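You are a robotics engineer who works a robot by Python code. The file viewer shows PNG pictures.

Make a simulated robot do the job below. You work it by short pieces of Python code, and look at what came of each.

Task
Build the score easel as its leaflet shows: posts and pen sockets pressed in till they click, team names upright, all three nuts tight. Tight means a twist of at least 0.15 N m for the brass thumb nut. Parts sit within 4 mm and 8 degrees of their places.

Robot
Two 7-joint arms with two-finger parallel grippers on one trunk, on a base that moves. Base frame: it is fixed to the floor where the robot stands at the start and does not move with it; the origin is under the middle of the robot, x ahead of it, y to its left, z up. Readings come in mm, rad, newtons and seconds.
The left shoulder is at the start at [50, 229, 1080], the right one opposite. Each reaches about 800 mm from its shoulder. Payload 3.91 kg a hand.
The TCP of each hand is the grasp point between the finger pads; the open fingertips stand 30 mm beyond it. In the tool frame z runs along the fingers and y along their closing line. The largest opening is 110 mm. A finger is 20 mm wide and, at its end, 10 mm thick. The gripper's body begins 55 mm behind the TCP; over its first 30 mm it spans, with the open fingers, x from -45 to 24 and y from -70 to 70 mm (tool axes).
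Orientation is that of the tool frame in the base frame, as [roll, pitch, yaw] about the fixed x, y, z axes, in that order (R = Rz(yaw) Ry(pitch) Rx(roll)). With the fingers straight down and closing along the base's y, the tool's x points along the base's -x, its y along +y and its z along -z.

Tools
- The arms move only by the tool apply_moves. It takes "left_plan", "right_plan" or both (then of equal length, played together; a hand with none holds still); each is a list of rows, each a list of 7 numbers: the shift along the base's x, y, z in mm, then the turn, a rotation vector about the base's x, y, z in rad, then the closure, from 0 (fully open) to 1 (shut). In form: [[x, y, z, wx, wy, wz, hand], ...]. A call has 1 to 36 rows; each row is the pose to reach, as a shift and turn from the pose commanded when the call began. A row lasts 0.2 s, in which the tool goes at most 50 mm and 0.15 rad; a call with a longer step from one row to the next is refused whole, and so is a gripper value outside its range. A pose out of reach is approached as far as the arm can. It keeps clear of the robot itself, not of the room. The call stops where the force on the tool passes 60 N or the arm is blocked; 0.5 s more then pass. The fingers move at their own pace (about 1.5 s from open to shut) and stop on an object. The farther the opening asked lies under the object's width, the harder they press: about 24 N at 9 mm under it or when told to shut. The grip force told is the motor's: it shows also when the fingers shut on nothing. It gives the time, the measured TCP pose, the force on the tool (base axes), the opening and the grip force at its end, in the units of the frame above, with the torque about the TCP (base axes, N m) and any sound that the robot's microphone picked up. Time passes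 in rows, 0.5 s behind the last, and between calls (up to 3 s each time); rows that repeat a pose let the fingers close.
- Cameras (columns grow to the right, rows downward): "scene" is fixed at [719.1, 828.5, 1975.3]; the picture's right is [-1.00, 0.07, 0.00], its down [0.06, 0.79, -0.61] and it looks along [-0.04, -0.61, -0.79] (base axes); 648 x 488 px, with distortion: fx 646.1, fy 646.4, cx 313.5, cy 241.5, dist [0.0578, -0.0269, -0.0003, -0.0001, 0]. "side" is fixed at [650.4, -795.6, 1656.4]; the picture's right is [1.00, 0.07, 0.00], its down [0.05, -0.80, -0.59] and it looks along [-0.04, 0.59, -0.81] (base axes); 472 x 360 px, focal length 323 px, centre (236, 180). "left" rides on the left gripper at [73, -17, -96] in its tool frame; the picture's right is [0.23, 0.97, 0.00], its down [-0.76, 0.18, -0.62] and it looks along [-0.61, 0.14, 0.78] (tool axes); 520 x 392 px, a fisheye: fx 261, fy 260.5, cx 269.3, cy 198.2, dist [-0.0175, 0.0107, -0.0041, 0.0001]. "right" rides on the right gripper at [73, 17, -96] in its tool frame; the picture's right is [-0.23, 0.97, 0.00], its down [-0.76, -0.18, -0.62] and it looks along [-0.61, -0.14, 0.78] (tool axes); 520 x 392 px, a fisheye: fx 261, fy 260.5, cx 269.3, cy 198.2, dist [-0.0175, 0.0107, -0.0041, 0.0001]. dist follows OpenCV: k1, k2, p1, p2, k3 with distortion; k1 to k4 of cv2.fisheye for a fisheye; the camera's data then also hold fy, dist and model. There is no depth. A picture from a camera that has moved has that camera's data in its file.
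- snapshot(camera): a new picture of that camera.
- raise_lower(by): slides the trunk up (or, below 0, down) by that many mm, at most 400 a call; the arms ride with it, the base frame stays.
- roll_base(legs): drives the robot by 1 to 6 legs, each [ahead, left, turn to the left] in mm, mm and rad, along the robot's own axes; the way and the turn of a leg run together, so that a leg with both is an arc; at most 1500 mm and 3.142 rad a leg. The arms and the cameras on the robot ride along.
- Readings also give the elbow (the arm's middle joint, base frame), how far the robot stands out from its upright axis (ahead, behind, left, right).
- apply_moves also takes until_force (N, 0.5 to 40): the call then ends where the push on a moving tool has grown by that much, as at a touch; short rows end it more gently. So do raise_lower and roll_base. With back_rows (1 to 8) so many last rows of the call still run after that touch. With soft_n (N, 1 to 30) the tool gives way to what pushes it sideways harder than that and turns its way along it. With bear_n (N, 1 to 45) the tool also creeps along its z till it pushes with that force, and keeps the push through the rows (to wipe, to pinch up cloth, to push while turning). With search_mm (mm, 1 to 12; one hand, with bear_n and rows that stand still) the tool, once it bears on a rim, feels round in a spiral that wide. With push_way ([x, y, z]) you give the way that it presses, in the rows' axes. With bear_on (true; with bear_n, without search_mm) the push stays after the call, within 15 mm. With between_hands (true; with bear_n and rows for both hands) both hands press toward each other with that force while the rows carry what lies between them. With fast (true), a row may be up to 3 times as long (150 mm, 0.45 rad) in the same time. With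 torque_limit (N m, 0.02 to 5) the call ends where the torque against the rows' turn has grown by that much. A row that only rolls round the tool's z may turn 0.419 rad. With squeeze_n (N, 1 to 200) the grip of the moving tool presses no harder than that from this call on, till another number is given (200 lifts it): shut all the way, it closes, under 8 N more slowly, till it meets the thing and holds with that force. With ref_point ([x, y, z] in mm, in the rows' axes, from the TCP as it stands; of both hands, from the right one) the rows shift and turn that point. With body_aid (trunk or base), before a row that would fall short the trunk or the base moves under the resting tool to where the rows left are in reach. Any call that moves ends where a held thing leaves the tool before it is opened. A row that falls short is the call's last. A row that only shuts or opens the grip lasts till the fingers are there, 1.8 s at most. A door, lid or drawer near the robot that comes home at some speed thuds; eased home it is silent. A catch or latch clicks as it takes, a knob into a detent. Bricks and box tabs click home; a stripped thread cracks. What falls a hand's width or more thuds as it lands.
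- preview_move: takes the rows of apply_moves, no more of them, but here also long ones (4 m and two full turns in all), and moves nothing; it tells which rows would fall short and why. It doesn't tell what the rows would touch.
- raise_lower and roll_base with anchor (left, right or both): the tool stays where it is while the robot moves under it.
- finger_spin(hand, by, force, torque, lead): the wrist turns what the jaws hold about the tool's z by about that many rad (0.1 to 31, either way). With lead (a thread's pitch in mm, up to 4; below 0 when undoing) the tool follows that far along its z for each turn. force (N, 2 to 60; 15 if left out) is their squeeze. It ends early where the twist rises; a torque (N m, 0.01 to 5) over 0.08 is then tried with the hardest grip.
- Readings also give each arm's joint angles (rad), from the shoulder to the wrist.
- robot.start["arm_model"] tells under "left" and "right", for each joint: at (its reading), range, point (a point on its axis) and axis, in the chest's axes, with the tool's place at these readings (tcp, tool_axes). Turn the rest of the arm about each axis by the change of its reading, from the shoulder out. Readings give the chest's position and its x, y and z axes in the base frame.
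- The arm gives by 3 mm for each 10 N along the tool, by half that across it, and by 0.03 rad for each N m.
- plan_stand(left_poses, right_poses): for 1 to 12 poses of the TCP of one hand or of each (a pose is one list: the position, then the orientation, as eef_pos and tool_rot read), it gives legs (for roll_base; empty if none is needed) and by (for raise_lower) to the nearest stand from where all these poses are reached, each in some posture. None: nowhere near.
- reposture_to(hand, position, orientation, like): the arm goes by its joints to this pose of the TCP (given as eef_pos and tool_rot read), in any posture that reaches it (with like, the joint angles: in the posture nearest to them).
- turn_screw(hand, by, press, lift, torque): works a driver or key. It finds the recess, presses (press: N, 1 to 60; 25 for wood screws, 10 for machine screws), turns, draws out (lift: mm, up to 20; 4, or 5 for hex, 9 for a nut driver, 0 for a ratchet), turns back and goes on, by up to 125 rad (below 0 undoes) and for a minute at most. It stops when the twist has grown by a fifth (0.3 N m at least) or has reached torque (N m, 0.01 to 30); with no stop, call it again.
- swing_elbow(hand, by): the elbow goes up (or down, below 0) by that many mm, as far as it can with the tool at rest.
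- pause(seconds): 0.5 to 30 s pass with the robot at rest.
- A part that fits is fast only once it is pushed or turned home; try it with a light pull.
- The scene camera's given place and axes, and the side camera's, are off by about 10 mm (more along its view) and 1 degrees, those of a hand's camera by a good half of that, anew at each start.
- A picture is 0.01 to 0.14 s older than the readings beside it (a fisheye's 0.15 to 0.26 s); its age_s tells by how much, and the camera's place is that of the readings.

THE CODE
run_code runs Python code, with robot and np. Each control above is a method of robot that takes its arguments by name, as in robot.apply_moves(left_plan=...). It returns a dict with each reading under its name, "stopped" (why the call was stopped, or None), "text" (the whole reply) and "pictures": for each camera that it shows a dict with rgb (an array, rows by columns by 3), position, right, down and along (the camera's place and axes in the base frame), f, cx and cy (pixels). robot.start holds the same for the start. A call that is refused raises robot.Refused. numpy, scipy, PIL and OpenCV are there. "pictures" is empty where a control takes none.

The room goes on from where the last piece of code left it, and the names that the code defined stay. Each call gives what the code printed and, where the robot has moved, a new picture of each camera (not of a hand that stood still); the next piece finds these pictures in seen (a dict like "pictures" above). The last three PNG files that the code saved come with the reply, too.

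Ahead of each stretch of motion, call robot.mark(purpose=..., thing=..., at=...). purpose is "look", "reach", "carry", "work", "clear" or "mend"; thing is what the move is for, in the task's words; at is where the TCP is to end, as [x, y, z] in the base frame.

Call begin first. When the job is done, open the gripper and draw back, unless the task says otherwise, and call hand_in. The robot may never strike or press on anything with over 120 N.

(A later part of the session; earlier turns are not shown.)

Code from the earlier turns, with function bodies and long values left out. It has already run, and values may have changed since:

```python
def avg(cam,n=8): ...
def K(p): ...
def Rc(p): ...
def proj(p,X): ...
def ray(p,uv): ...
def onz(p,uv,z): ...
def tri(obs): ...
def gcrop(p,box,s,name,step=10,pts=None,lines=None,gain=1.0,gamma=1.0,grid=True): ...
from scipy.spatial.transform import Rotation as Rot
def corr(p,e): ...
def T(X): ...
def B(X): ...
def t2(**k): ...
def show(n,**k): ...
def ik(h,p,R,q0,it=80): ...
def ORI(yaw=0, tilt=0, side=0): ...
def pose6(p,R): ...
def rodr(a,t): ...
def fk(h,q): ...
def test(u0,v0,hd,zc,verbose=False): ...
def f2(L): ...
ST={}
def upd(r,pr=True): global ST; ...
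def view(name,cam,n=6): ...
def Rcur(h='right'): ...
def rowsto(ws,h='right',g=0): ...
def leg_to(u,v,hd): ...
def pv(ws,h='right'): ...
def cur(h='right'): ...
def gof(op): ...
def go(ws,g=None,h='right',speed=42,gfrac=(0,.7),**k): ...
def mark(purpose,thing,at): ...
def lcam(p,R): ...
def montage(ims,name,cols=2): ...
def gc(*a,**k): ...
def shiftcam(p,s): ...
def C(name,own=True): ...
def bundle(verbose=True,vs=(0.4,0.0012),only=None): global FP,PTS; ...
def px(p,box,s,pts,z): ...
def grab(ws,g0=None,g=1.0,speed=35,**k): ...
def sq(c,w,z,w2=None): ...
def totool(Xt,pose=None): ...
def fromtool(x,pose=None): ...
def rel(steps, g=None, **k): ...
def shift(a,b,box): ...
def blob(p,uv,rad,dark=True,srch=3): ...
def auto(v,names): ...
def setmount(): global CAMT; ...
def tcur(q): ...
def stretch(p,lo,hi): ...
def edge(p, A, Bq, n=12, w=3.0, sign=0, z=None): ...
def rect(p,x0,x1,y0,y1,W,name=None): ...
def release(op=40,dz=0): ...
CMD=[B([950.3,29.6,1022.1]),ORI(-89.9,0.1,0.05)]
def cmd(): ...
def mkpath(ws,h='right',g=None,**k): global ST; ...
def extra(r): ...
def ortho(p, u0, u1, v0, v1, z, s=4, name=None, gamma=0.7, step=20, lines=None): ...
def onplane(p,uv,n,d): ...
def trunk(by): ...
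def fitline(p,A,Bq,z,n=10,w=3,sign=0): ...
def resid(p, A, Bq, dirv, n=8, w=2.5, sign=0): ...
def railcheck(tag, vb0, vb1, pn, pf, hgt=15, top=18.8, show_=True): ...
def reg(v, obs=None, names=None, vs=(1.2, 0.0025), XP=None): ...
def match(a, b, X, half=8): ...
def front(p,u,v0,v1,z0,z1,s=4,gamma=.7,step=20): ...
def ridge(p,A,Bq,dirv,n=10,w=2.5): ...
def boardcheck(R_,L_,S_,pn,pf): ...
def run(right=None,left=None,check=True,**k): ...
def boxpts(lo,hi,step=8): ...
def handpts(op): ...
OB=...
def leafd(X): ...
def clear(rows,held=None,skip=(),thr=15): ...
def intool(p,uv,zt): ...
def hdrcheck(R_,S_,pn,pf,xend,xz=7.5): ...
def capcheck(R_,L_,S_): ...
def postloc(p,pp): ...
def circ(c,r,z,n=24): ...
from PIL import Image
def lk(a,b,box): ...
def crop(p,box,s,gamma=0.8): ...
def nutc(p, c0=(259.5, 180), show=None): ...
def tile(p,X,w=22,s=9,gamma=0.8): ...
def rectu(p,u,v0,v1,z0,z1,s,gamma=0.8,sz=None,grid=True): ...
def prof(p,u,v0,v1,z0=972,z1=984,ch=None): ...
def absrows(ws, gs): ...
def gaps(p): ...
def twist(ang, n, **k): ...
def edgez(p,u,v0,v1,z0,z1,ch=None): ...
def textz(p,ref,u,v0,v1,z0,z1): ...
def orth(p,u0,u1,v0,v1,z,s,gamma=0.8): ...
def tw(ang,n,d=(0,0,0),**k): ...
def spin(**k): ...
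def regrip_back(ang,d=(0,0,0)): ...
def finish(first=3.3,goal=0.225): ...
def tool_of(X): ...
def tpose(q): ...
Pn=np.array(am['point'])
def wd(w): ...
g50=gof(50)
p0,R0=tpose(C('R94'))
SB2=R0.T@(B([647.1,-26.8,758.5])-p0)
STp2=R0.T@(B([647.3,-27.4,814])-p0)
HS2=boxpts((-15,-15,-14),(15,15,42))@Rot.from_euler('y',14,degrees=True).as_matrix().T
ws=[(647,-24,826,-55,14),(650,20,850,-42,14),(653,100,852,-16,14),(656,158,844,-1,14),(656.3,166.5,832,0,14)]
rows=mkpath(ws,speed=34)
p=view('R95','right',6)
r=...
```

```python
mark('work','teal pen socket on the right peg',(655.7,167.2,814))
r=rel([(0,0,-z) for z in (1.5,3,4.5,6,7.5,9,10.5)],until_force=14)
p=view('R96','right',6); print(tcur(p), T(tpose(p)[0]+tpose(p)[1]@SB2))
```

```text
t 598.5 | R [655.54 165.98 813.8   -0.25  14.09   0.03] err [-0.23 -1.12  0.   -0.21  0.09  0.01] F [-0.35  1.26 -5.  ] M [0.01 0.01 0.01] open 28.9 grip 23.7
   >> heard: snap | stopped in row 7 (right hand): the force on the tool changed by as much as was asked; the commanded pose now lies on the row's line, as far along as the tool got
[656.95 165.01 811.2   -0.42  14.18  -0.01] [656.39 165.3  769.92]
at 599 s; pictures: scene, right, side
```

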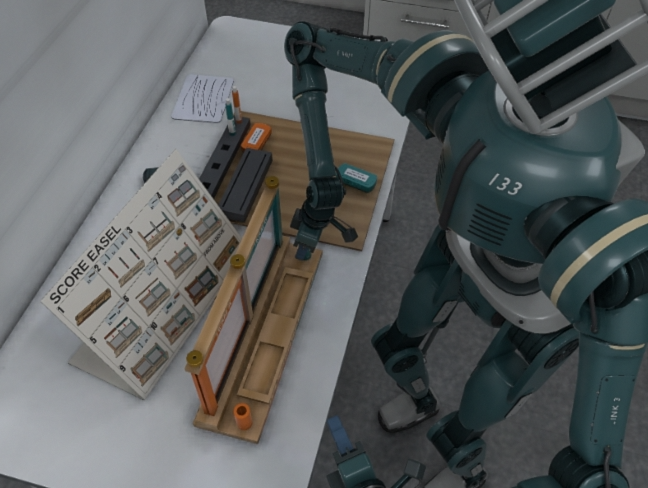

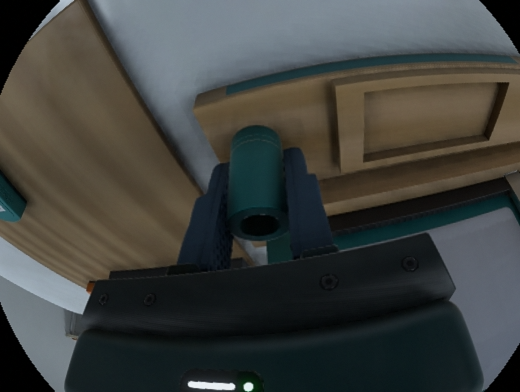

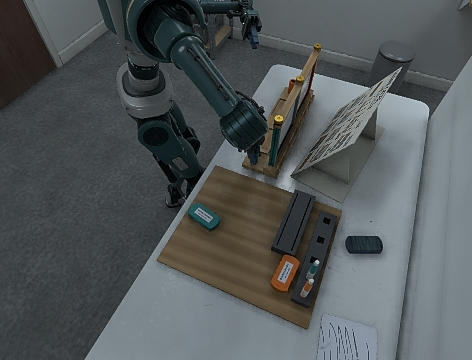

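```python
mark('clear','teal pen socket',(655,166,872))
r=run([[0,0,0,0,0,0,g50]])
p=view('R97','right',6); print(tcur(p))
OB['sockR']=((641,151,770),(671,181,828))
Image.fromarray(orth(p,630,680,141,191,827.5,10,0.6)).save('c.png')
ims=[]
for nm in ('R8','R12','R40','R41','R27','R32'):
    q=C(nm); print(nm,np.round(T(q['position'])),np.round(proj(q,B([[951,-215,896],[951,-215,780],[951,-165,896]]))).tolist())
Image.fromarray(np.hstack([rectu(C(nm),951,-245,-135,750,910,4,0.7) for nm in ('R40','R41','R12')])).save('a.png')
```

```text
t 599.7 | R [655.7  166.14 813.9   -0.31  14.27  -0.03] err [-0.07 -0.95  0.1  -0.26  0.26 -0.06] F [-0.01  0.32  0.6 ] M [-0.01  0.01  0.03] open 50.2 grip 0.1
[657.09 165.15 811.39  -0.42  14.24   0.  ]
R8 [ 975.  -34. 1125.] [[287.0, 198.0], [283.0, 150.0], [278.0, 161.0]]
R12 [ 972.  106. 1123.] [[305.0, 267.0], [299.0, 215.0], [300.0, 247.0]]
R40 [809. -42. 936.] [[512.0, 307.0], [453.0, 205.0], [545.0, 267.0]]
R41 [807. -41. 892.] [[536.0, 354.0], [478.0, 236.0], [578.0, 322.0]]
R27 [ 907.   69. 1045.] [[362.0, 292.0], [343.0, 225.0], [363.0, 270.0]]
R32 [ 864.   68. 1045.] [[396.0, 284.0], [372.0, 219.0], [402.0, 260.0]]
at 600 s; pictures: scene, right, side, c.png, a.png
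```

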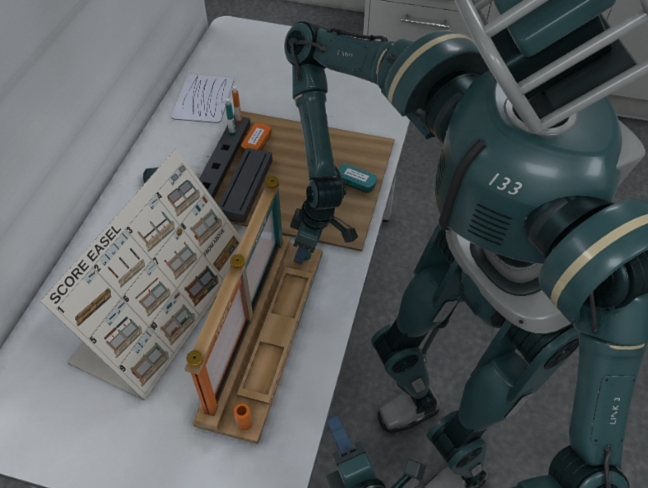

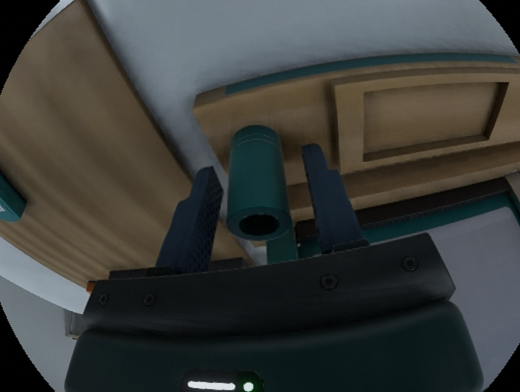

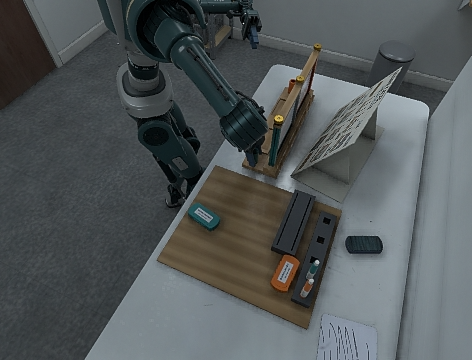

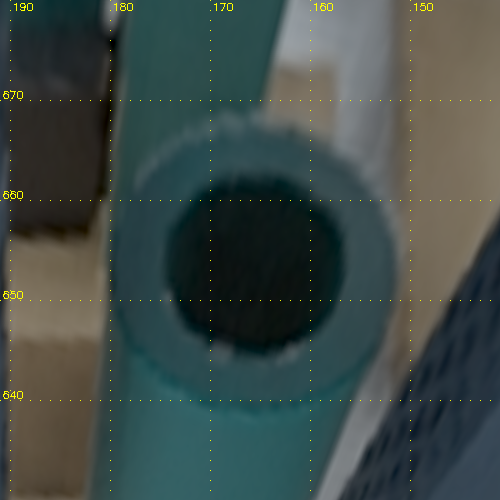

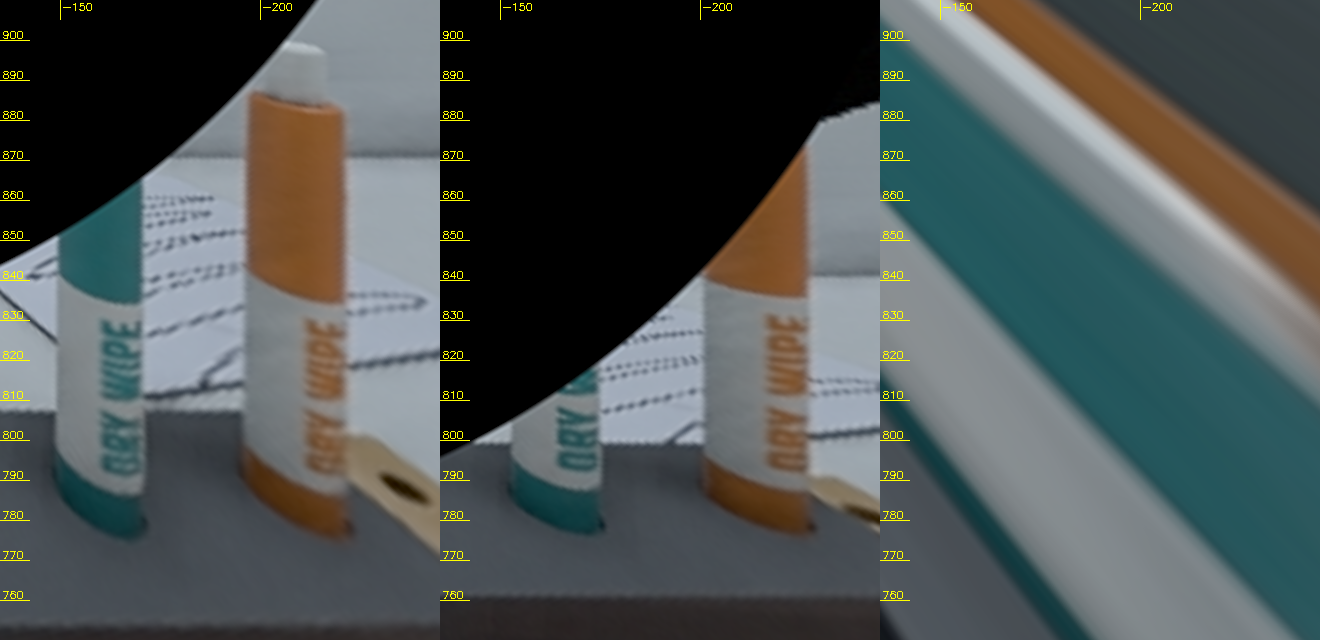

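```python
r=trunk(25)
SH=T(np.array(ST['chest position'])+np.array(ST['chest axes']).T@Pn[1]); print(SH)
OB['penO']=((942,-224,755),(960,-206,899)); OB['penT']=((942,-174,755),(960,-156,899))
g32=gof(32)
for yw in (-20,-35,-50):
    ws=[(655.5,166.5,862,0,14),(655,160,880,-1,14),(680,80,895,-12,14),(790,-60,935,yw*.8,14),(915,-190,950,yw,14),(948,-213,945,yw,14),(951,-215,932,yw,14)]
    rows=mkpath(ws,g=g32,speed=42,gfrac=(0.2,0.7)); clear(rows)
    extra_=absrows([(951,-215,860,yw,14)],[g32]); clear(rows+absrows([(951,-215,z,yw,14) for z in (900,880,860)],[g32]*3),thr=20)
    chain=rows+extra_+absrows([(951,-215,905,yw,14),(850,-230,915,yw,14),(700,0,930,-25,14),(660,120,942,-6,14),(648,200,942,0,14),(645,400,940,0,14),(657,583,945,0,14),(657,583,885,0,14)],[1.0]*8)
    print(yw,robot.preview_move(right_plan=chain)['text'])
```

```text
t 600.7 | R [655.19 166.07 836.8   -0.36  14.21  -0.03] err [-0.58 -1.03 -2.   -0.32  0.2  -0.06] chest [314.2, 124.5, 1274.5] [-495.0, 8.0]
[ 443.32   87.06 1274.49]
rows 15 close: {('hand', 'sockR'): (8.9, 0.0), ('hand', 'easel'): (7.8, 3.5), ('hand', 'nutR'): (14.0, 3.5), ('hand', 'penO'): (5.4, 15.0), ('hand', 'penT'): (14.9, 15.0)}
rows 18 close: {('hand', 'sockR'): (8.9, 0.0), ('hand', 'easel'): (7.8, 3.5), ('hand', 'nutR'): (14.0, 3.5), ('hand', 'penT'): (3.1, 18.0), ('hand', 'penO'): (4.5, 18.0)}
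-20 every row is in reach
rows 15 close: {('hand', 'sockR'): (8.9, 0.0), ('hand', 'easel'): (7.8, 3.5), ('hand', 'nutR'): (14.0, 3.5), ('hand', 'penO'): (3.8, 15.0)}
rows 18 close: {('hand', 'sockR'): (8.9, 0.0), ('hand', 'easel'): (7.8, 3.5), ('hand', 'nutR'): (14.0, 3.5), ('hand', 'penT'): (2.4, 18.0), ('hand', 'penO'): (3.5, 18.0)}
-35 every row is in reach
rows 15 close: {('hand', 'sockR'): (8.9, 0.0), ('hand', 'easel'): (7.7, 3.5), ('hand', 'nutR'): (13.9, 3.5), ('hand', 'penO'): (3.9, 15.0)}
rows 18 close: {('hand', 'sockR'): (8.9, 0.0), ('hand', 'easel'): (7.7, 3.5), ('hand', 'nutR'): (13.9, 3.5), ('hand', 'penT'): (5.4, 18.0), ('hand', 'penO'): (3.3, 16.0)}
-50 every row is in reach
at 601 s; pictures: scene, right, left, side
```

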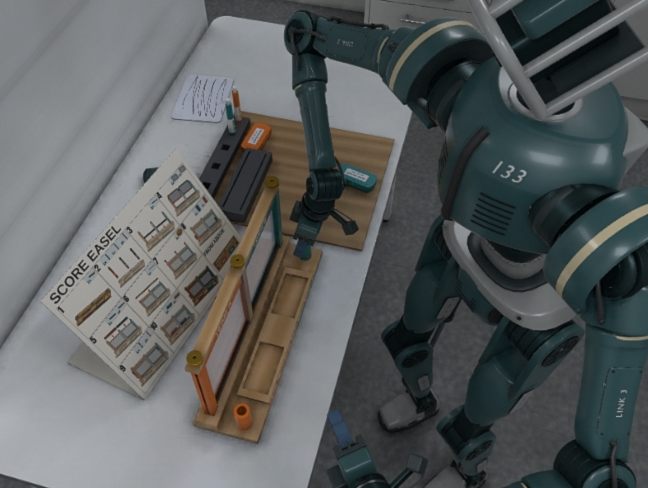

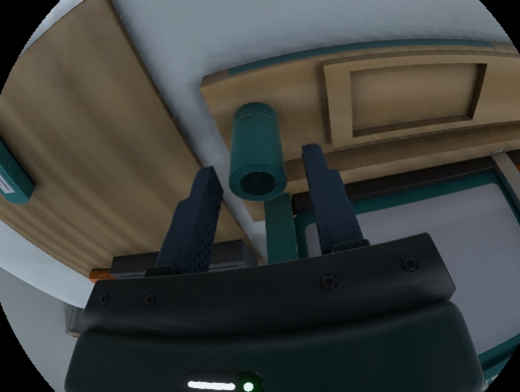

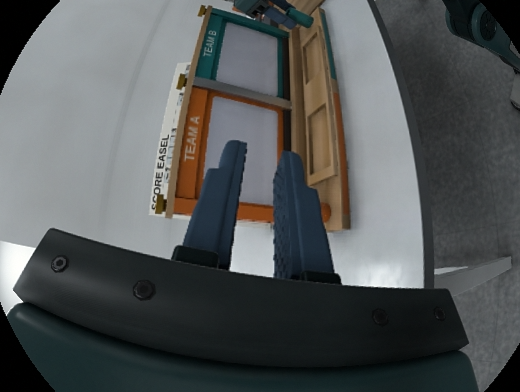

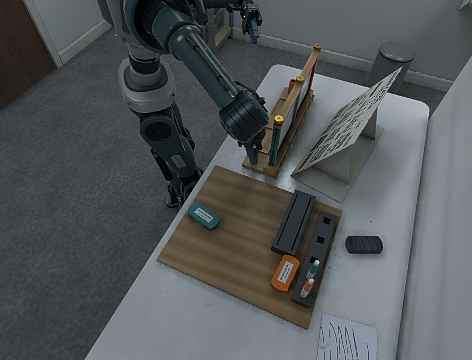

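```python
yw=-62
ws=[(655.3,166.5,862,0,14),(654,158,882,-1,14),(657,85,892,-8,14),(690,15,910,-22,14),(790,-80,940,-45,14),(915,-190,955,-60,14),(948,-213,948,yw,14),(951,-215,935,yw,14)]
rows=mkpath(ws,g=g32,speed=42,gfrac=(0.2,0.7))
rows=absrows([(655.5,166.8,858,0,14),(654.3,160,880,-1,14)],[g50]*2)+rows[2:]
print(np.round([T(CMD[0]+np.array(x[:3])) for x in rows[:5]],0).tolist())
clear(rows+absrows([(951,-215,z,yw,14) for z in (900,880,862)],[g32]*3),thr=20)
chain=rows+absrows([(951,-215,862,yw,14),(951,-215,905,yw,14),(850,-230,915,yw,14),(700,0,930,-25,14),(660,120,942,-6,14),(648,200,942,0,14),(645,400,940,0,14),(657,583,945,0,14),(657,583,885,0,14)],[1.0]*9)
t=robot.preview_move(right_plan=chain)['text']; print(t)
mark('reach','orange pen',(951,-215,862))
r=run(rows); print(r['right_joint angles'])
p=view('R98','right',6); print(tcur(p))
Image.fromarray(crop(p,(0,0,520,392),2)).save('a.png')
Image.fromarray(np.hstack([orth(p,925,975,-240,-140,885,7),orth(p,925,975,-240,-140,780,7)])).save('b.png')
```

```text
[[656.0, 167.0, 858.0], [654.0, 160.0, 880.0], [656.0, 108.0, 889.0], [660.0, 70.0, 895.0], [676.0, 36.0, 904.0]]
rows 19 close: {('hand', 'sockR'): (8.9, 0.0), ('hand', 'penO'): (3.8, 16.5), ('hand', 'penT'): (10.3, 19.0)}
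every row is in reach
Traceback (most recent call last):
  File "code182", line 11, in <module>
    r=run(rows); print(r['right_joint angles'])
  File "code81", line 5, in run
    r=_run(right,left,check,**k)
  File "code40", line 19, in run
    r=robot.apply_moves(**a,**k); LOG.append(r); upd(r,False)
Refused: row 3 steps farther than a row can; nothing moved
at 601 s; pictures: scene, side
```

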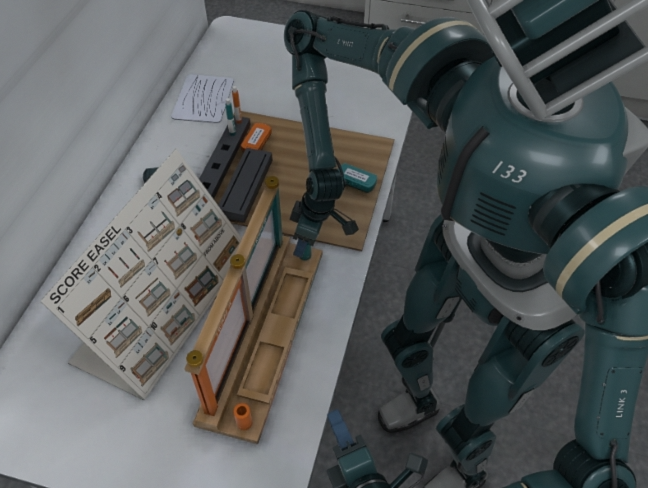

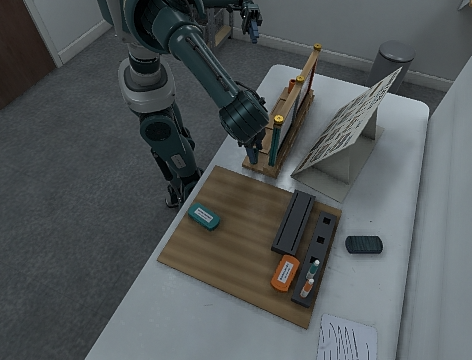

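```python
rows=rows[:2]+absrows([(654.5,138,886,-3,14)],[g50])+rows[2:]
r=run(rows); print(r['right_joint angles'])
p=view('R98','right',6); print(tcur(p))
Image.fromarray(crop(p,(0,0,520,392),2)).save('a.png')
Image.fromarray(np.hstack([orth(p,925,975,-240,-140,885,7),orth(p,925,975,-240,-140,780,7)])).save('b.png')
```

```text
t 604.5 | R [ 951.34 -215.    934.5   -62.13   14.04    0.03] err [ 0.3  -0.   -0.44 -0.11  0.03  0.03] F [-0.01  0.32  0.  ] M [-0.02  0.02  0.  ] open 32.1 grip 0.1
[1.021, 1.529, -1.737, 0.815, -1.3, 0.93, -2.039]
[ 953.33 -217.32  933.28  -62.26   13.98   -0.03]
at 604 s; pictures: scene, right, side, a.png, b.png
```

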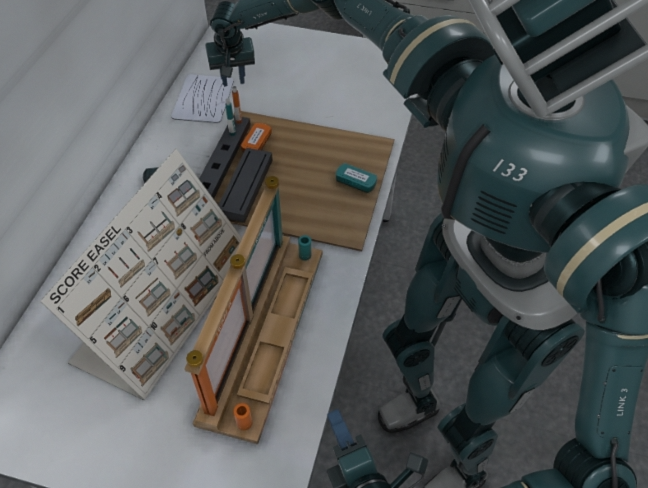

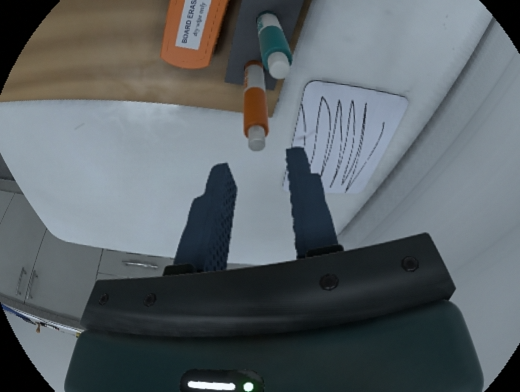

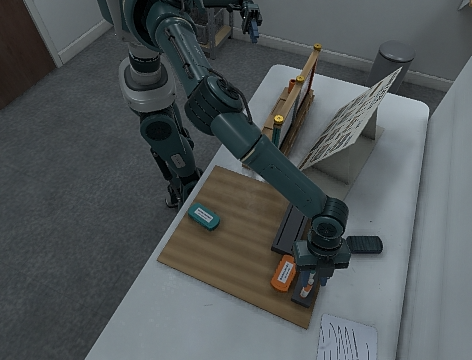

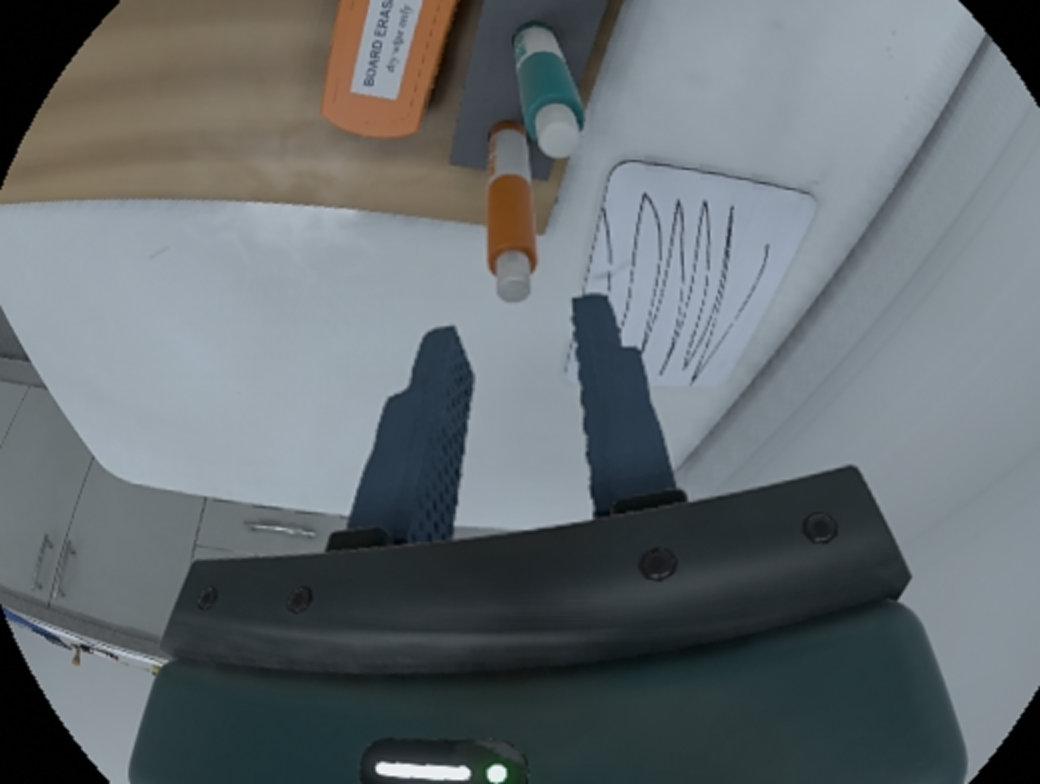

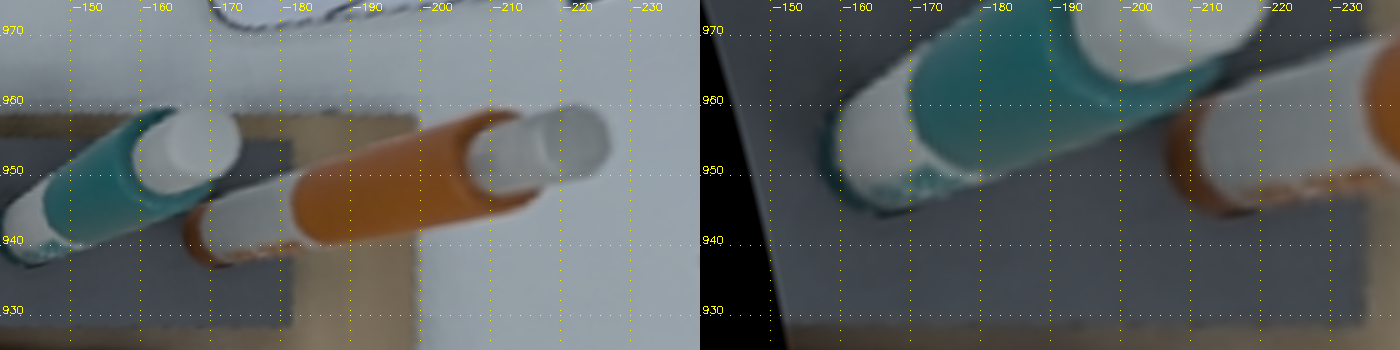

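```python
r=grab([(951.1,-214.8,862,-62,14)],speed=28); print(r['right_joint angles'])
p=view('R99','right',6); print(tcur(p))
Image.fromarray(crop(p,(160,40,380,280),4)).save('a.png')
Image.fromarray(np.hstack([orth(p,930,975,-240,-190,885,9),orth(p,930,975,-240,-190,780,9)])).save('b.png')
```

```text
t 606.6 | R [ 952.23 -215.11  862.6   -62.19   14.27    0.03] err [ 0.99 -0.27  0.53 -0.16  0.23  0.03] F [-0.03 -0.22  0.9 ] M [-0.    0.01 -0.02] open 15.8 grip 23.9
[0.785, 1.314, -1.761, 0.543, -1.002, 0.805, -2.187]
[ 951.56 -215.66  860.97  -62.24   14.16   -0.01]
at 607 s; pictures: scene, right, side, a.png, b.png
```

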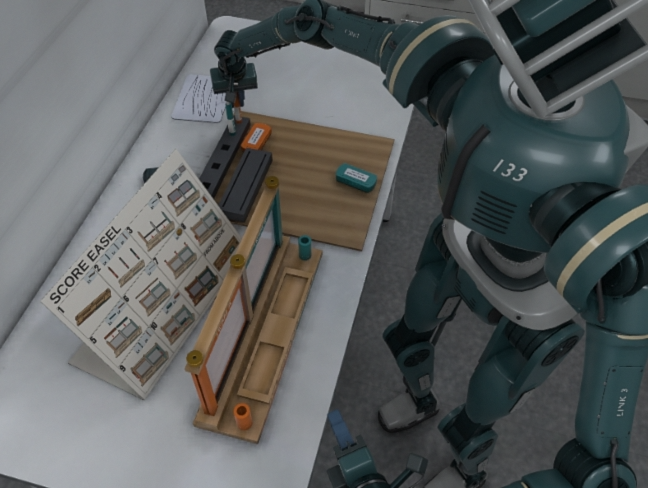

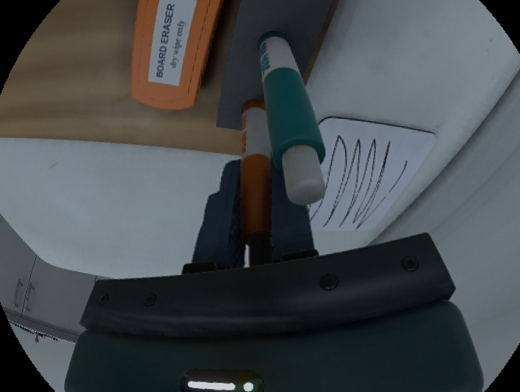

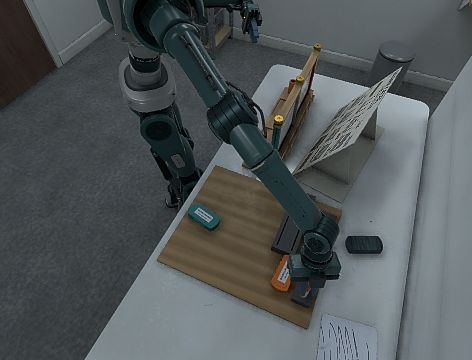

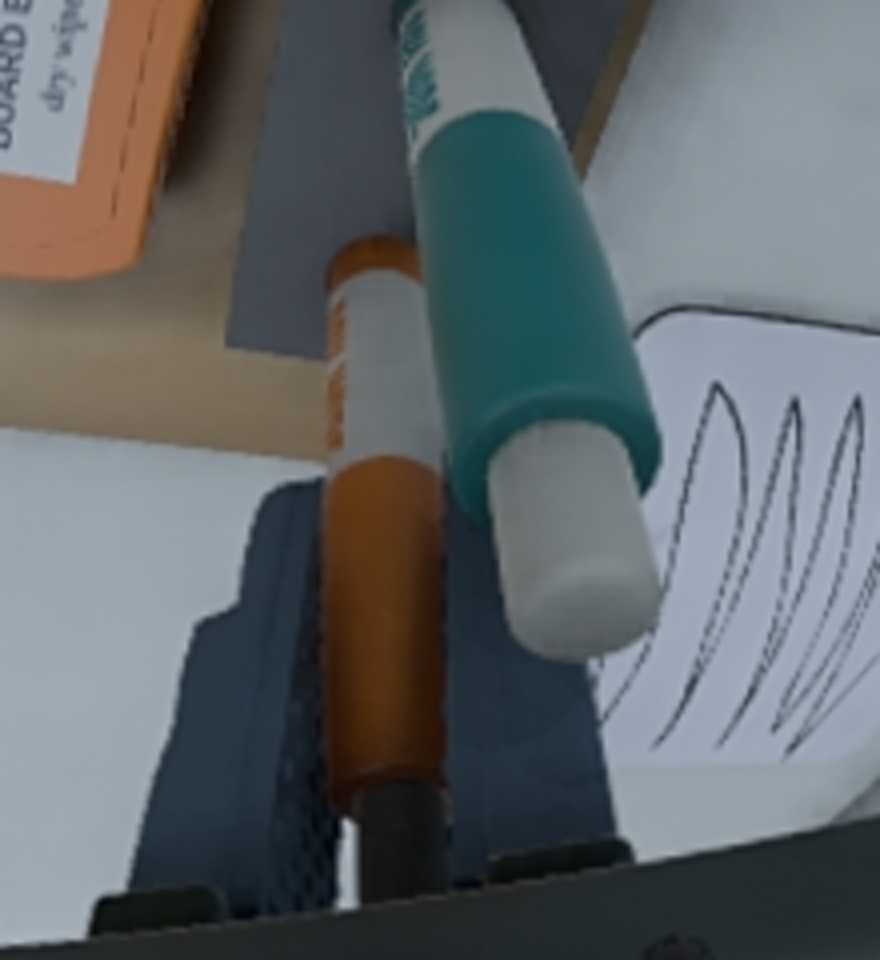

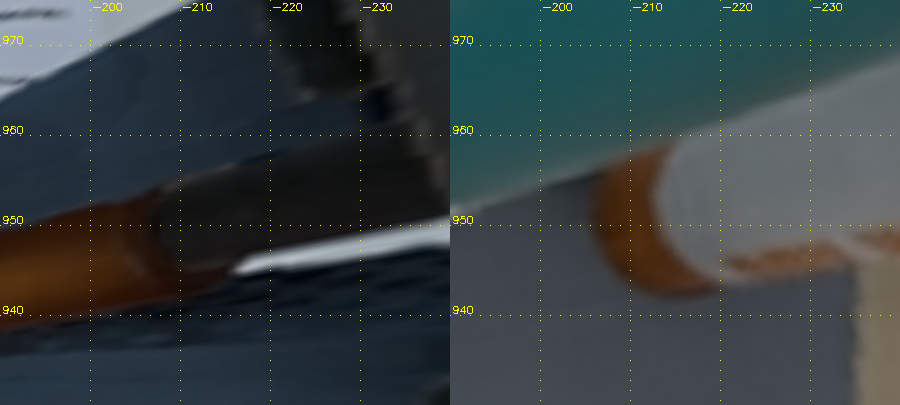

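```python
HP=boxpts((-8,-8,-37),(8,8,102))@Rot.from_euler('y',14,degrees=True).as_matrix().T
del OB['penO']
mark('carry','orange pen to the orange socket',(658.5,583,885))
first=absrows([(951.2,-214.8,874,-62,14),(951.2,-214.8,898,-62,14)],[1.0]*2)
keep=[CMD[0].copy(),CMD[1].copy()]
ws=[(951.2,-214.8,898,-62,14),(935,-218,928,-60,14),(850,-190,942,-52,14),(730,-40,948,-32,14),(668,70,950,-12,14),(650,170,950,-2,14),(645,400,950,0,14),(655,560,950,0,14),(658.5,583,946,0,14),(658.5,583,941,0,14)]
rows=mkpath(ws,speed=44)
pos=np.array([T(CMD[0]+np.array(x[:3])) for x in rows]); print(np.round(pos[:4]))
rows=first+rows[1:]
print(np.linalg.norm(np.diff(np.array(rows)[:,:3],axis=0),axis=1).max())
clear(rows,HP,thr=20)
print(robot.preview_move(right_plan=rows)['text'])
```

```text
[[ 951. -215.  886.]
 [ 942. -217.  922.]
 [ 903. -212.  936.]
 [ 863. -197.  941.]]
42.8699364831414
rows 26 close: {('hand', 'penT'): (10.4, 0.0), ('held', 'rackP'): (0.0, 0.0), ('held', 'table'): (3.1, 0.0), ('hand', 'nutR'): (18.8, 14.0), ('held', 'sockR'): (20.0, 15.5), ('hand', 'lefthand'): (19.7, 24.0), ('held', 'sockL'): (11.0, 26.0), ('hand', 'nutL'): (18.2, 26.0)}
right hand would fall short: row 14, 15 (row 14: joint 4 at its end (1 is at the shoulder); short by 41.0 mm and 0.087 rad; another posture of the arm reaches the last pose; with body_aid the robot looks for a place from which the rows are in reach)
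at 607 s; pictures: scene, side
```

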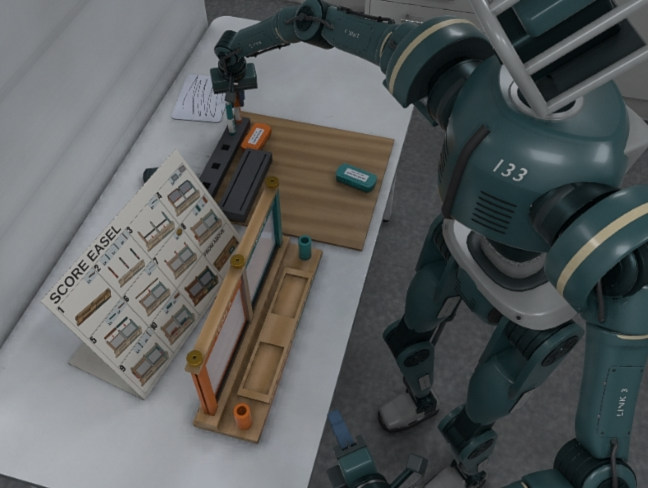

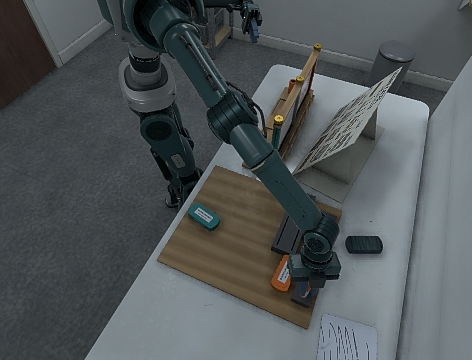

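```python
ws=[(951.2,-214.8,898,-62,14),(935,-218,922,-60,14),(850,-190,926,-52,14),(735,-40,922,-32,13),(672,65,922,-12,11),(658,135,940,-2,11),(654,200,943,0,12),(648,400,948,0,14),(655,560,950,0,14),(658.5,583,946,0,14),(658.5,583,941,0,14)]
rows=first+mkpath(ws,speed=44)[1:]
print(np.linalg.norm(np.diff(np.array(rows)[:,:3],axis=0),axis=1).max())
clear(rows,HP,thr=20)
print([round(np.linalg.norm(T(CMD[0]+np.array(x[:3])-190*(Rot.from_rotvec(x[3:6]).as_matrix()@CMD[1])[:,2])-SH)) for x in rows])
t=robot.preview_move(right_plan=rows)['text']; print(t)
if 'every row' in t:
    r=run(rows); print(r['right_joint angles'])
    p=view('R100','right',6); print(tcur(p))
    Image.fromarray(crop(p,(190,50,320,200),6,0.7)).save('a.png')
    pl=view('L100','left',6); Image.fromarray(rectu(pl,657,540,630,760,900,6,0.7)).save('b.png')
```

```text
42.65366820096821
rows 26 close: {('hand', 'penT'): (10.4, 0.0), ('held', 'rackP'): (0.0, 0.0), ('held', 'table'): (3.1, 0.0), ('hand', 'easel'): (17.2, 14.0), ('hand', 'nutR'): (10.8, 14.0), ('held', 'sockR'): (9.4, 14.5), ('held', 'sockL'): (11.0, 26.0), ('hand', 'nutL'): (18.2, 26.0)}
[593, 585, 568, 528, 487, 446, 409, 375, 344, 314, 286, 265, 250, 237, 241, 254, 273, 298, 327, 359, 394, 431, 469, 508, 536, 545]
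every row is in reach
t 612.3 | R [657.83 582.83 940.3   -0.02  14.15   0.26] err [-0.59 -0.15 -0.62 -0.02  0.13  0.23] F [-0.2   0.25 -0.3 ] M [-0.02 -0.02 -0.04] open 15.8 grip 24.3
[1.236, 0.037, -1.534, 1.072, -2.122, 1.484, -1.333]
[659.48 582.36 940.13  -0.05  14.17   0.14]
at 612 s; pictures: scene, right, side, a.png, b.png
```

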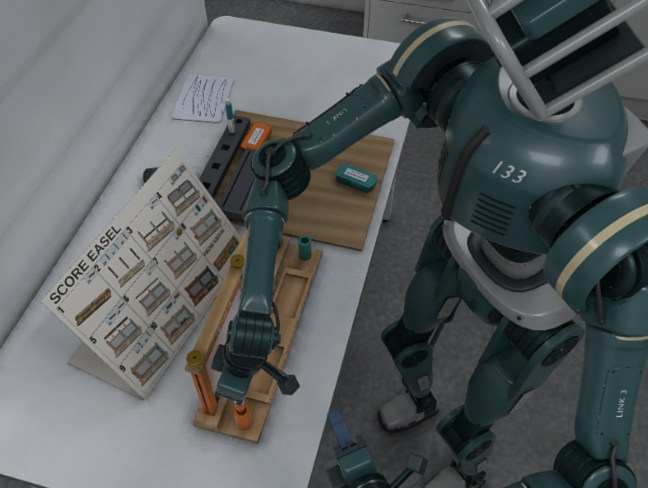

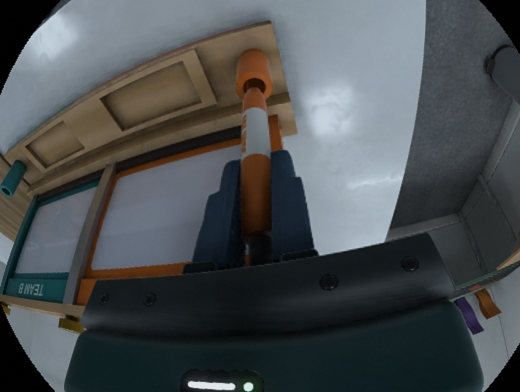

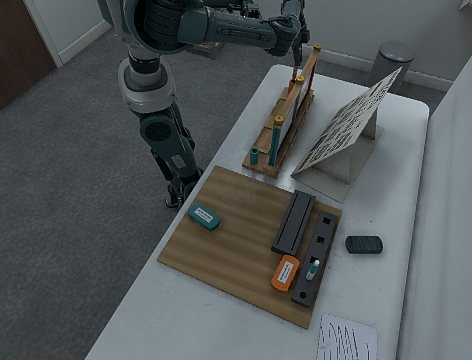

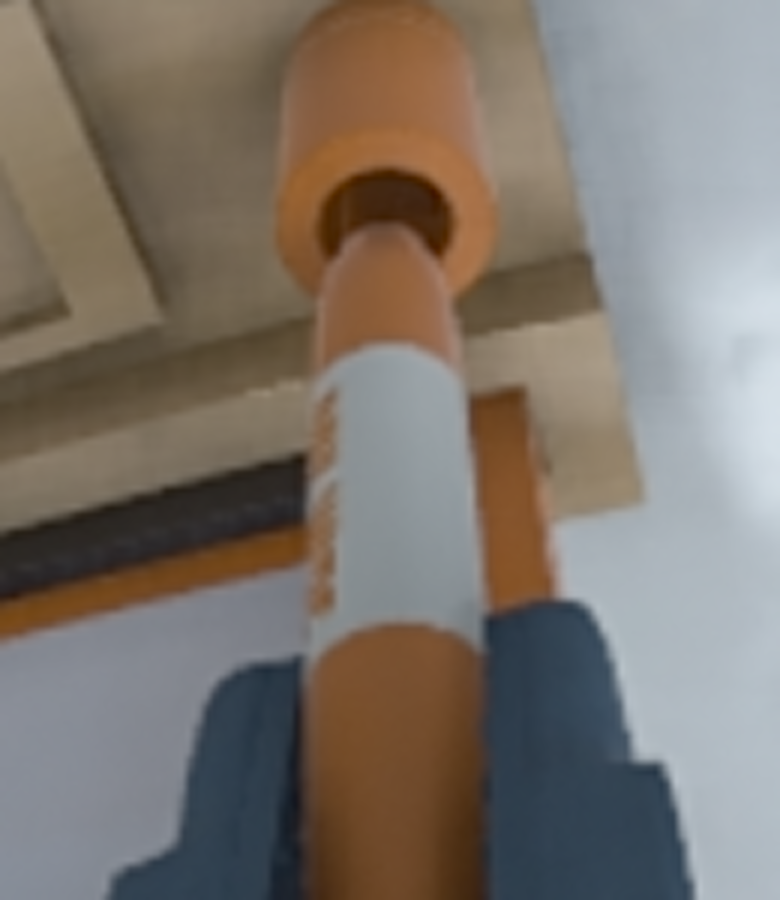

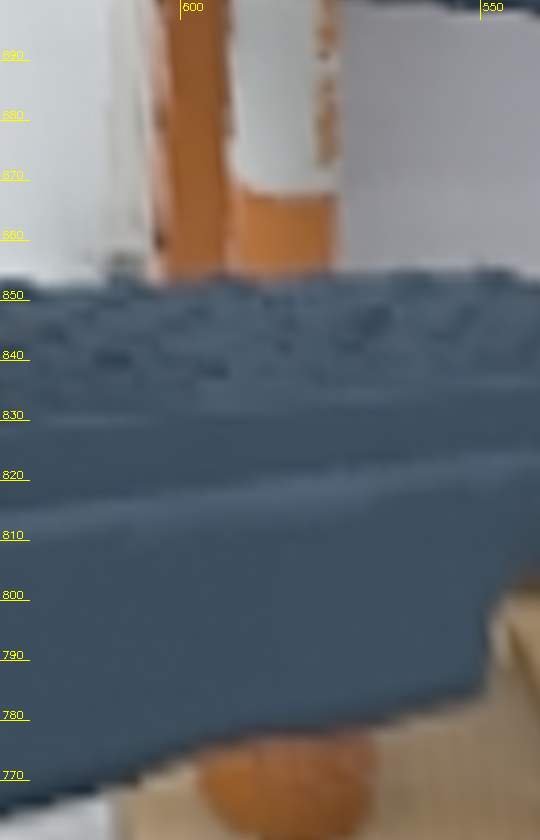

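```python
p=C('R100'); print('bore',T(onz(p,(253.9,85.9),827.5)))
Image.fromarray(orth(p,635,685,558,608,827.5,12,0.7)).save('a.png')
p0,R0=tpose(C('R99')); A1=R0.T@(B([950.3,-214.3,780])-p0); print(A1)
p1,R1=tpose(p); print('pen axis point',T(p1+R1@A1))
# silhouette check of the pen in the hand, then and now
Image.fromarray(np.hstack([crop(C(n),(225,75,290,265),5,0.7) for n in ('R99','R100')])).save('b.png')
```

```text
bore [[656.43 583.7  827.5 ]]
[21.55 -0.47 78.07]
pen axis point [657.69 582.09 859.16]
at 612 s; pictures: a.png, b.png
```

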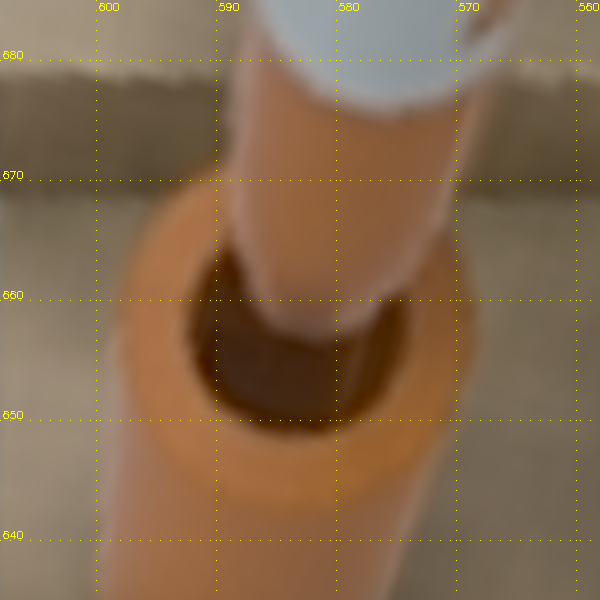

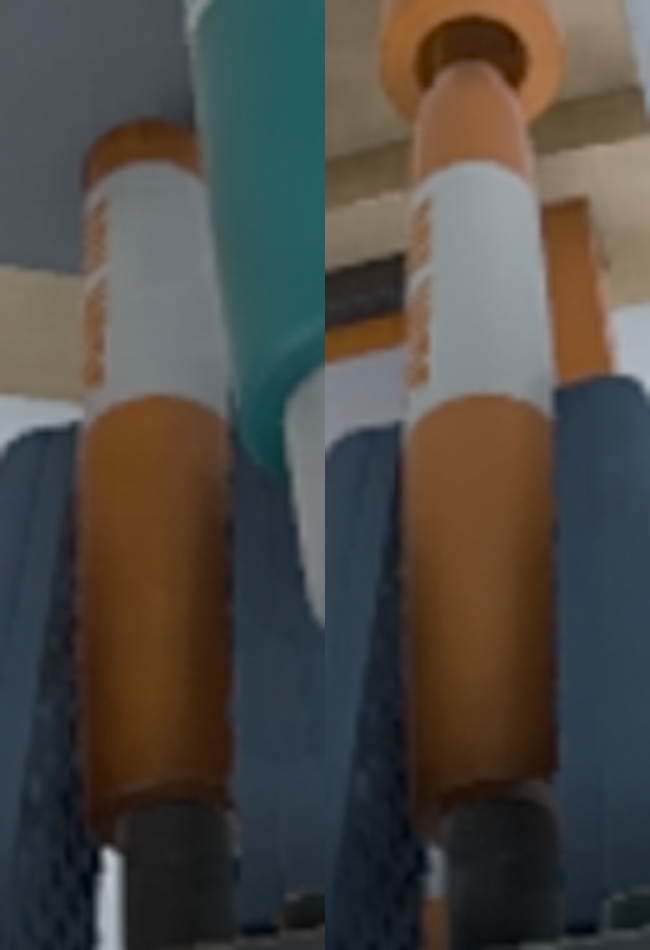

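```python
r=rel([(0,0.7,-6),(0,0.8,-14),(0,0.8,-24),(0,0.8,-34),(0,0.8,-43),(0,0.8,-49),(0,0.8,-52),(0,0.8,-55),(0,0.8,-57.5),(0,0.8,-60),(0,0.8,-62.5),(0,0.8,-65),(0,0.8,-67.5)],until_force=3.5)
p=view('R101','right',6)
Image.fromarray(crop(p,(190,50,320,230),5,0.7)).save('a.png')
```

```text
t 615.3 | R [658.8  583.08 887.2   -0.02  14.15   0.26] err [ 0.38 -0.7  -0.01 -0.02  0.13  0.23] F [-0.1   0.28  0.9 ] M [-0.01  0.01  0.  ] open 15.8 grip 23.3
   >> stopped in row 9 (right hand): the force on the tool changed by as much as was asked; the commanded pose now lies on the row's line, as far along as the tool got
at 615 s; pictures: scene, right, side, a.png
```

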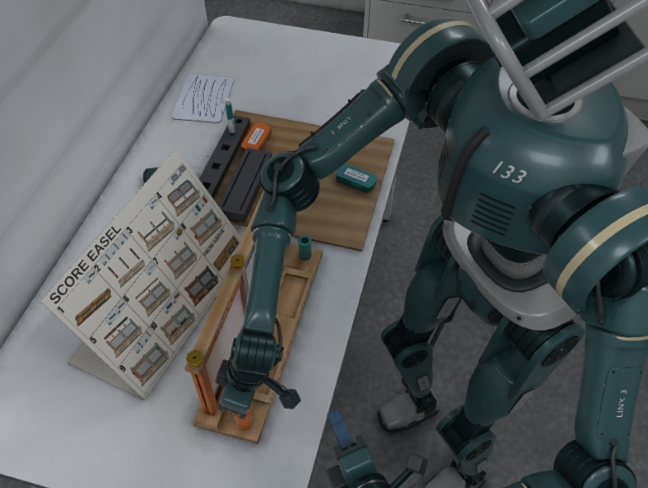

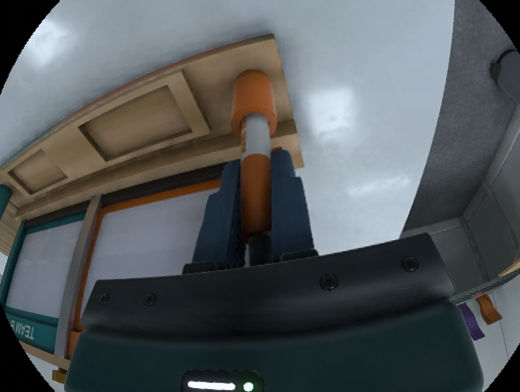

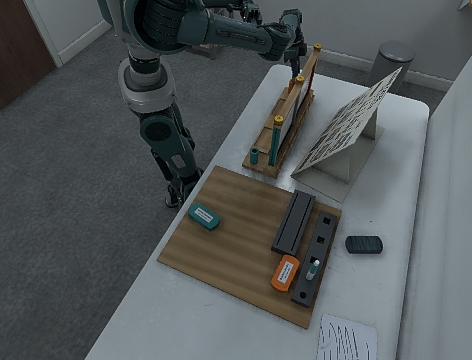

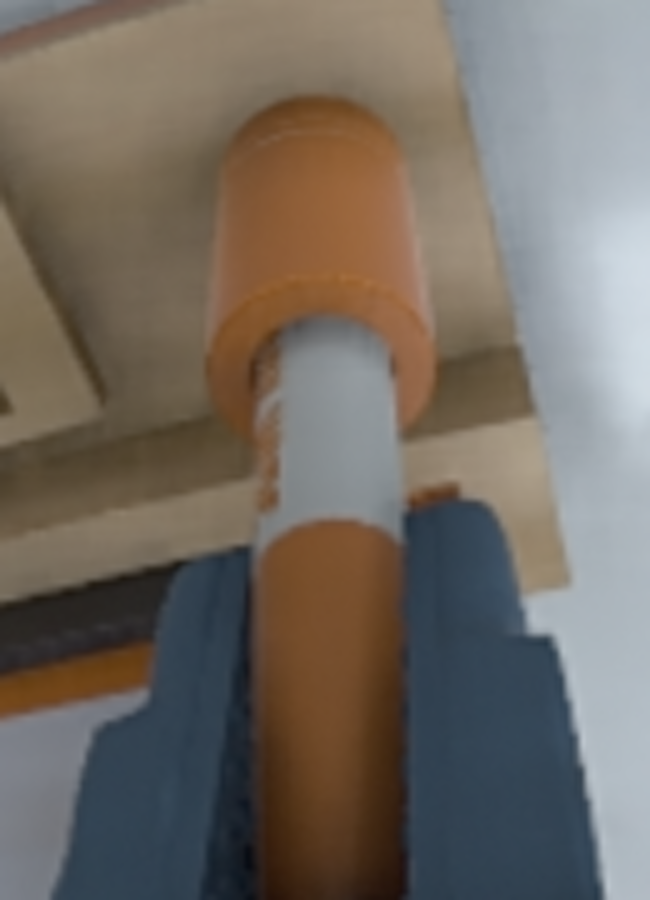

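```python
OB['penL']=((649,575,780),(666,592,924))
mark('clear','orange pen',(657,583,962))
g36=gof(36)
r=run([[0,0,0,0,0,0,g36]])
p=view('R102','right',6)
a_=np.asarray(C('R101')['f32'],float); b_=np.asarray(p['f32'],float); print('pen shift on release',lk(a_,b_,(246,146,266,162)),'socket',lk(a_,b_,(228,66,282,112)))
mark('reach','teal pen',(951,-165,862))
yw=-50
ws=[(658,583,935,0,14),(657,580,962,0,14),(653,530,966,0,14),(648,400,935,0,14),(650,200,900,0,14),(656,85,895,-8,14),(690,15,912,-20,14),(790,-65,940,-38,14),(915,-145,955,-48,14),(948,-163,948,yw,14),(951.2,-164.8,935,yw,14)]
rows=mkpath(ws,g=g32,speed=42,gfrac=(0.3,0.7))
print(np.round([T(CMD[0]+np.array(x[:3])) for x in rows[:5]],0).tolist())
rows=absrows([(658.4,583.3,908,0,14),(658,583.3,938,0,14),(657.5,581,962,0,14),(655.5,562,968,0,14)],[g36]*4)+rows[3:]
print(np.round([T(CMD[0]+np.array(x[:3])) for x in rows[:7]],0).tolist(),np.linalg.norm(np.diff(np.array(rows)[:,:3],axis=0),axis=1).max())
clear(rows,thr=18)
chain=rows+absrows([(951.2,-164.8,862,yw,14),(951,-165,905,yw,14),(850,-140,920,yw,14),(735,-20,922,-30,13),(672,75,922,-12,12),(658,135,936,-2,12),(657,166,938,0,14),(657,166,885,0,14),(657,166,962,0,14)],[1.0]*9)
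print(robot.preview_move(right_plan=chain[:36])['text'],len(chain))
```

```text
t 615.8 | R [658.8  583.08 887.1   -0.02  14.15   0.26] err [ 0.38 -0.7  -0.1  -0.02  0.13  0.23] F [-0.02 -0.54 -0.1 ] M [ 0.   -0.01 -0.02] open 36.6 grip 0.0
pen shift on release (array([1.69, 1.7 ]), array([0.12, 0.07])) socket (array([-0.05,  0.03]), array([0.01, 0.01]))
[[658.0, 584.0, 910.0], [658.0, 582.0, 946.0], [655.0, 556.0, 965.0], [652.0, 516.0, 965.0], [650.0, 476.0, 957.0]]
[[658.0, 583.0, 908.0], [658.0, 583.0, 938.0], [658.0, 581.0, 962.0], [656.0, 562.0, 968.0], [652.0, 516.0, 965.0], [650.0, 476.0, 957.0], [649.0, 437.0, 945.0]] 46.54240710865448
rows 27 close: {('hand', 'penL'): (8.1, 2.5), ('hand', 'lefthand'): (15.9, 1.0), ('hand', 'penT'): (5.9, 27.0)}
right hand would fall short: row 36 (row 36: joint 4 at its end (1 is at the shoulder); short by 4.0 mm and 0.0 rad; the last pose is in reach with the trunk moved by -300.0 mm; with body_aid the robot looks for a place from which the rows are in reach) 36
at 616 s; pictures: scene, right, side
```

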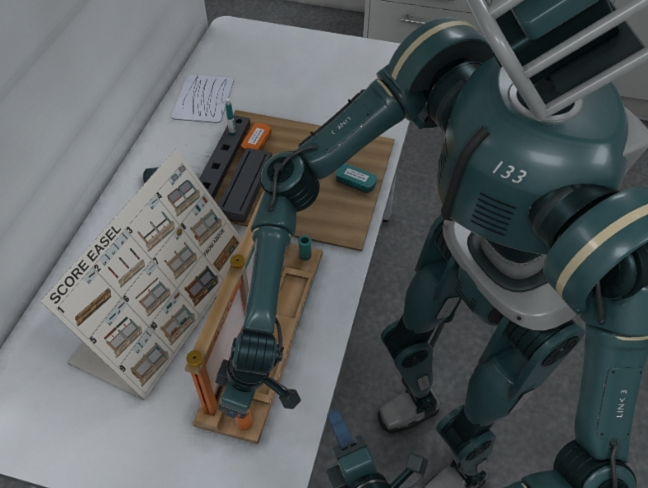

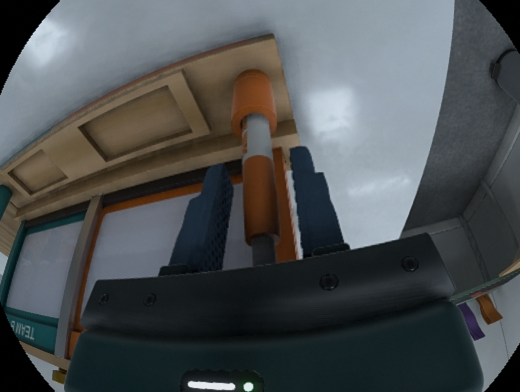

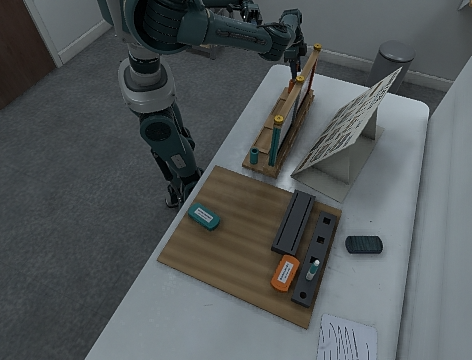

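```python
r=run(rows); print(r['right_joint angles'])
p=view('R103','right',6); print(tcur(p))
Image.fromarray(np.hstack([orth(p,925,975,-190,-140,885,9),orth(p,925,975,-190,-140,780,9)])).save('b.png')
```

```text
t 621.7 | R [ 951.27 -166.32  935.7   -50.1    14.04    0.03] err [ 0.06 -1.34  0.62 -0.09  0.03  0.03] F [-0.56 -0.2  -0.5 ] M [ 0.03 -0.02  0.05] open 32.0 grip 0.1
[0.937, 1.593, -1.562, 1.056, -1.471, 0.92, -2.026]
[ 950.66 -166.18  935.94  -50.26   14.09    0.03]
at 622 s; pictures: scene, right, side, b.png
```

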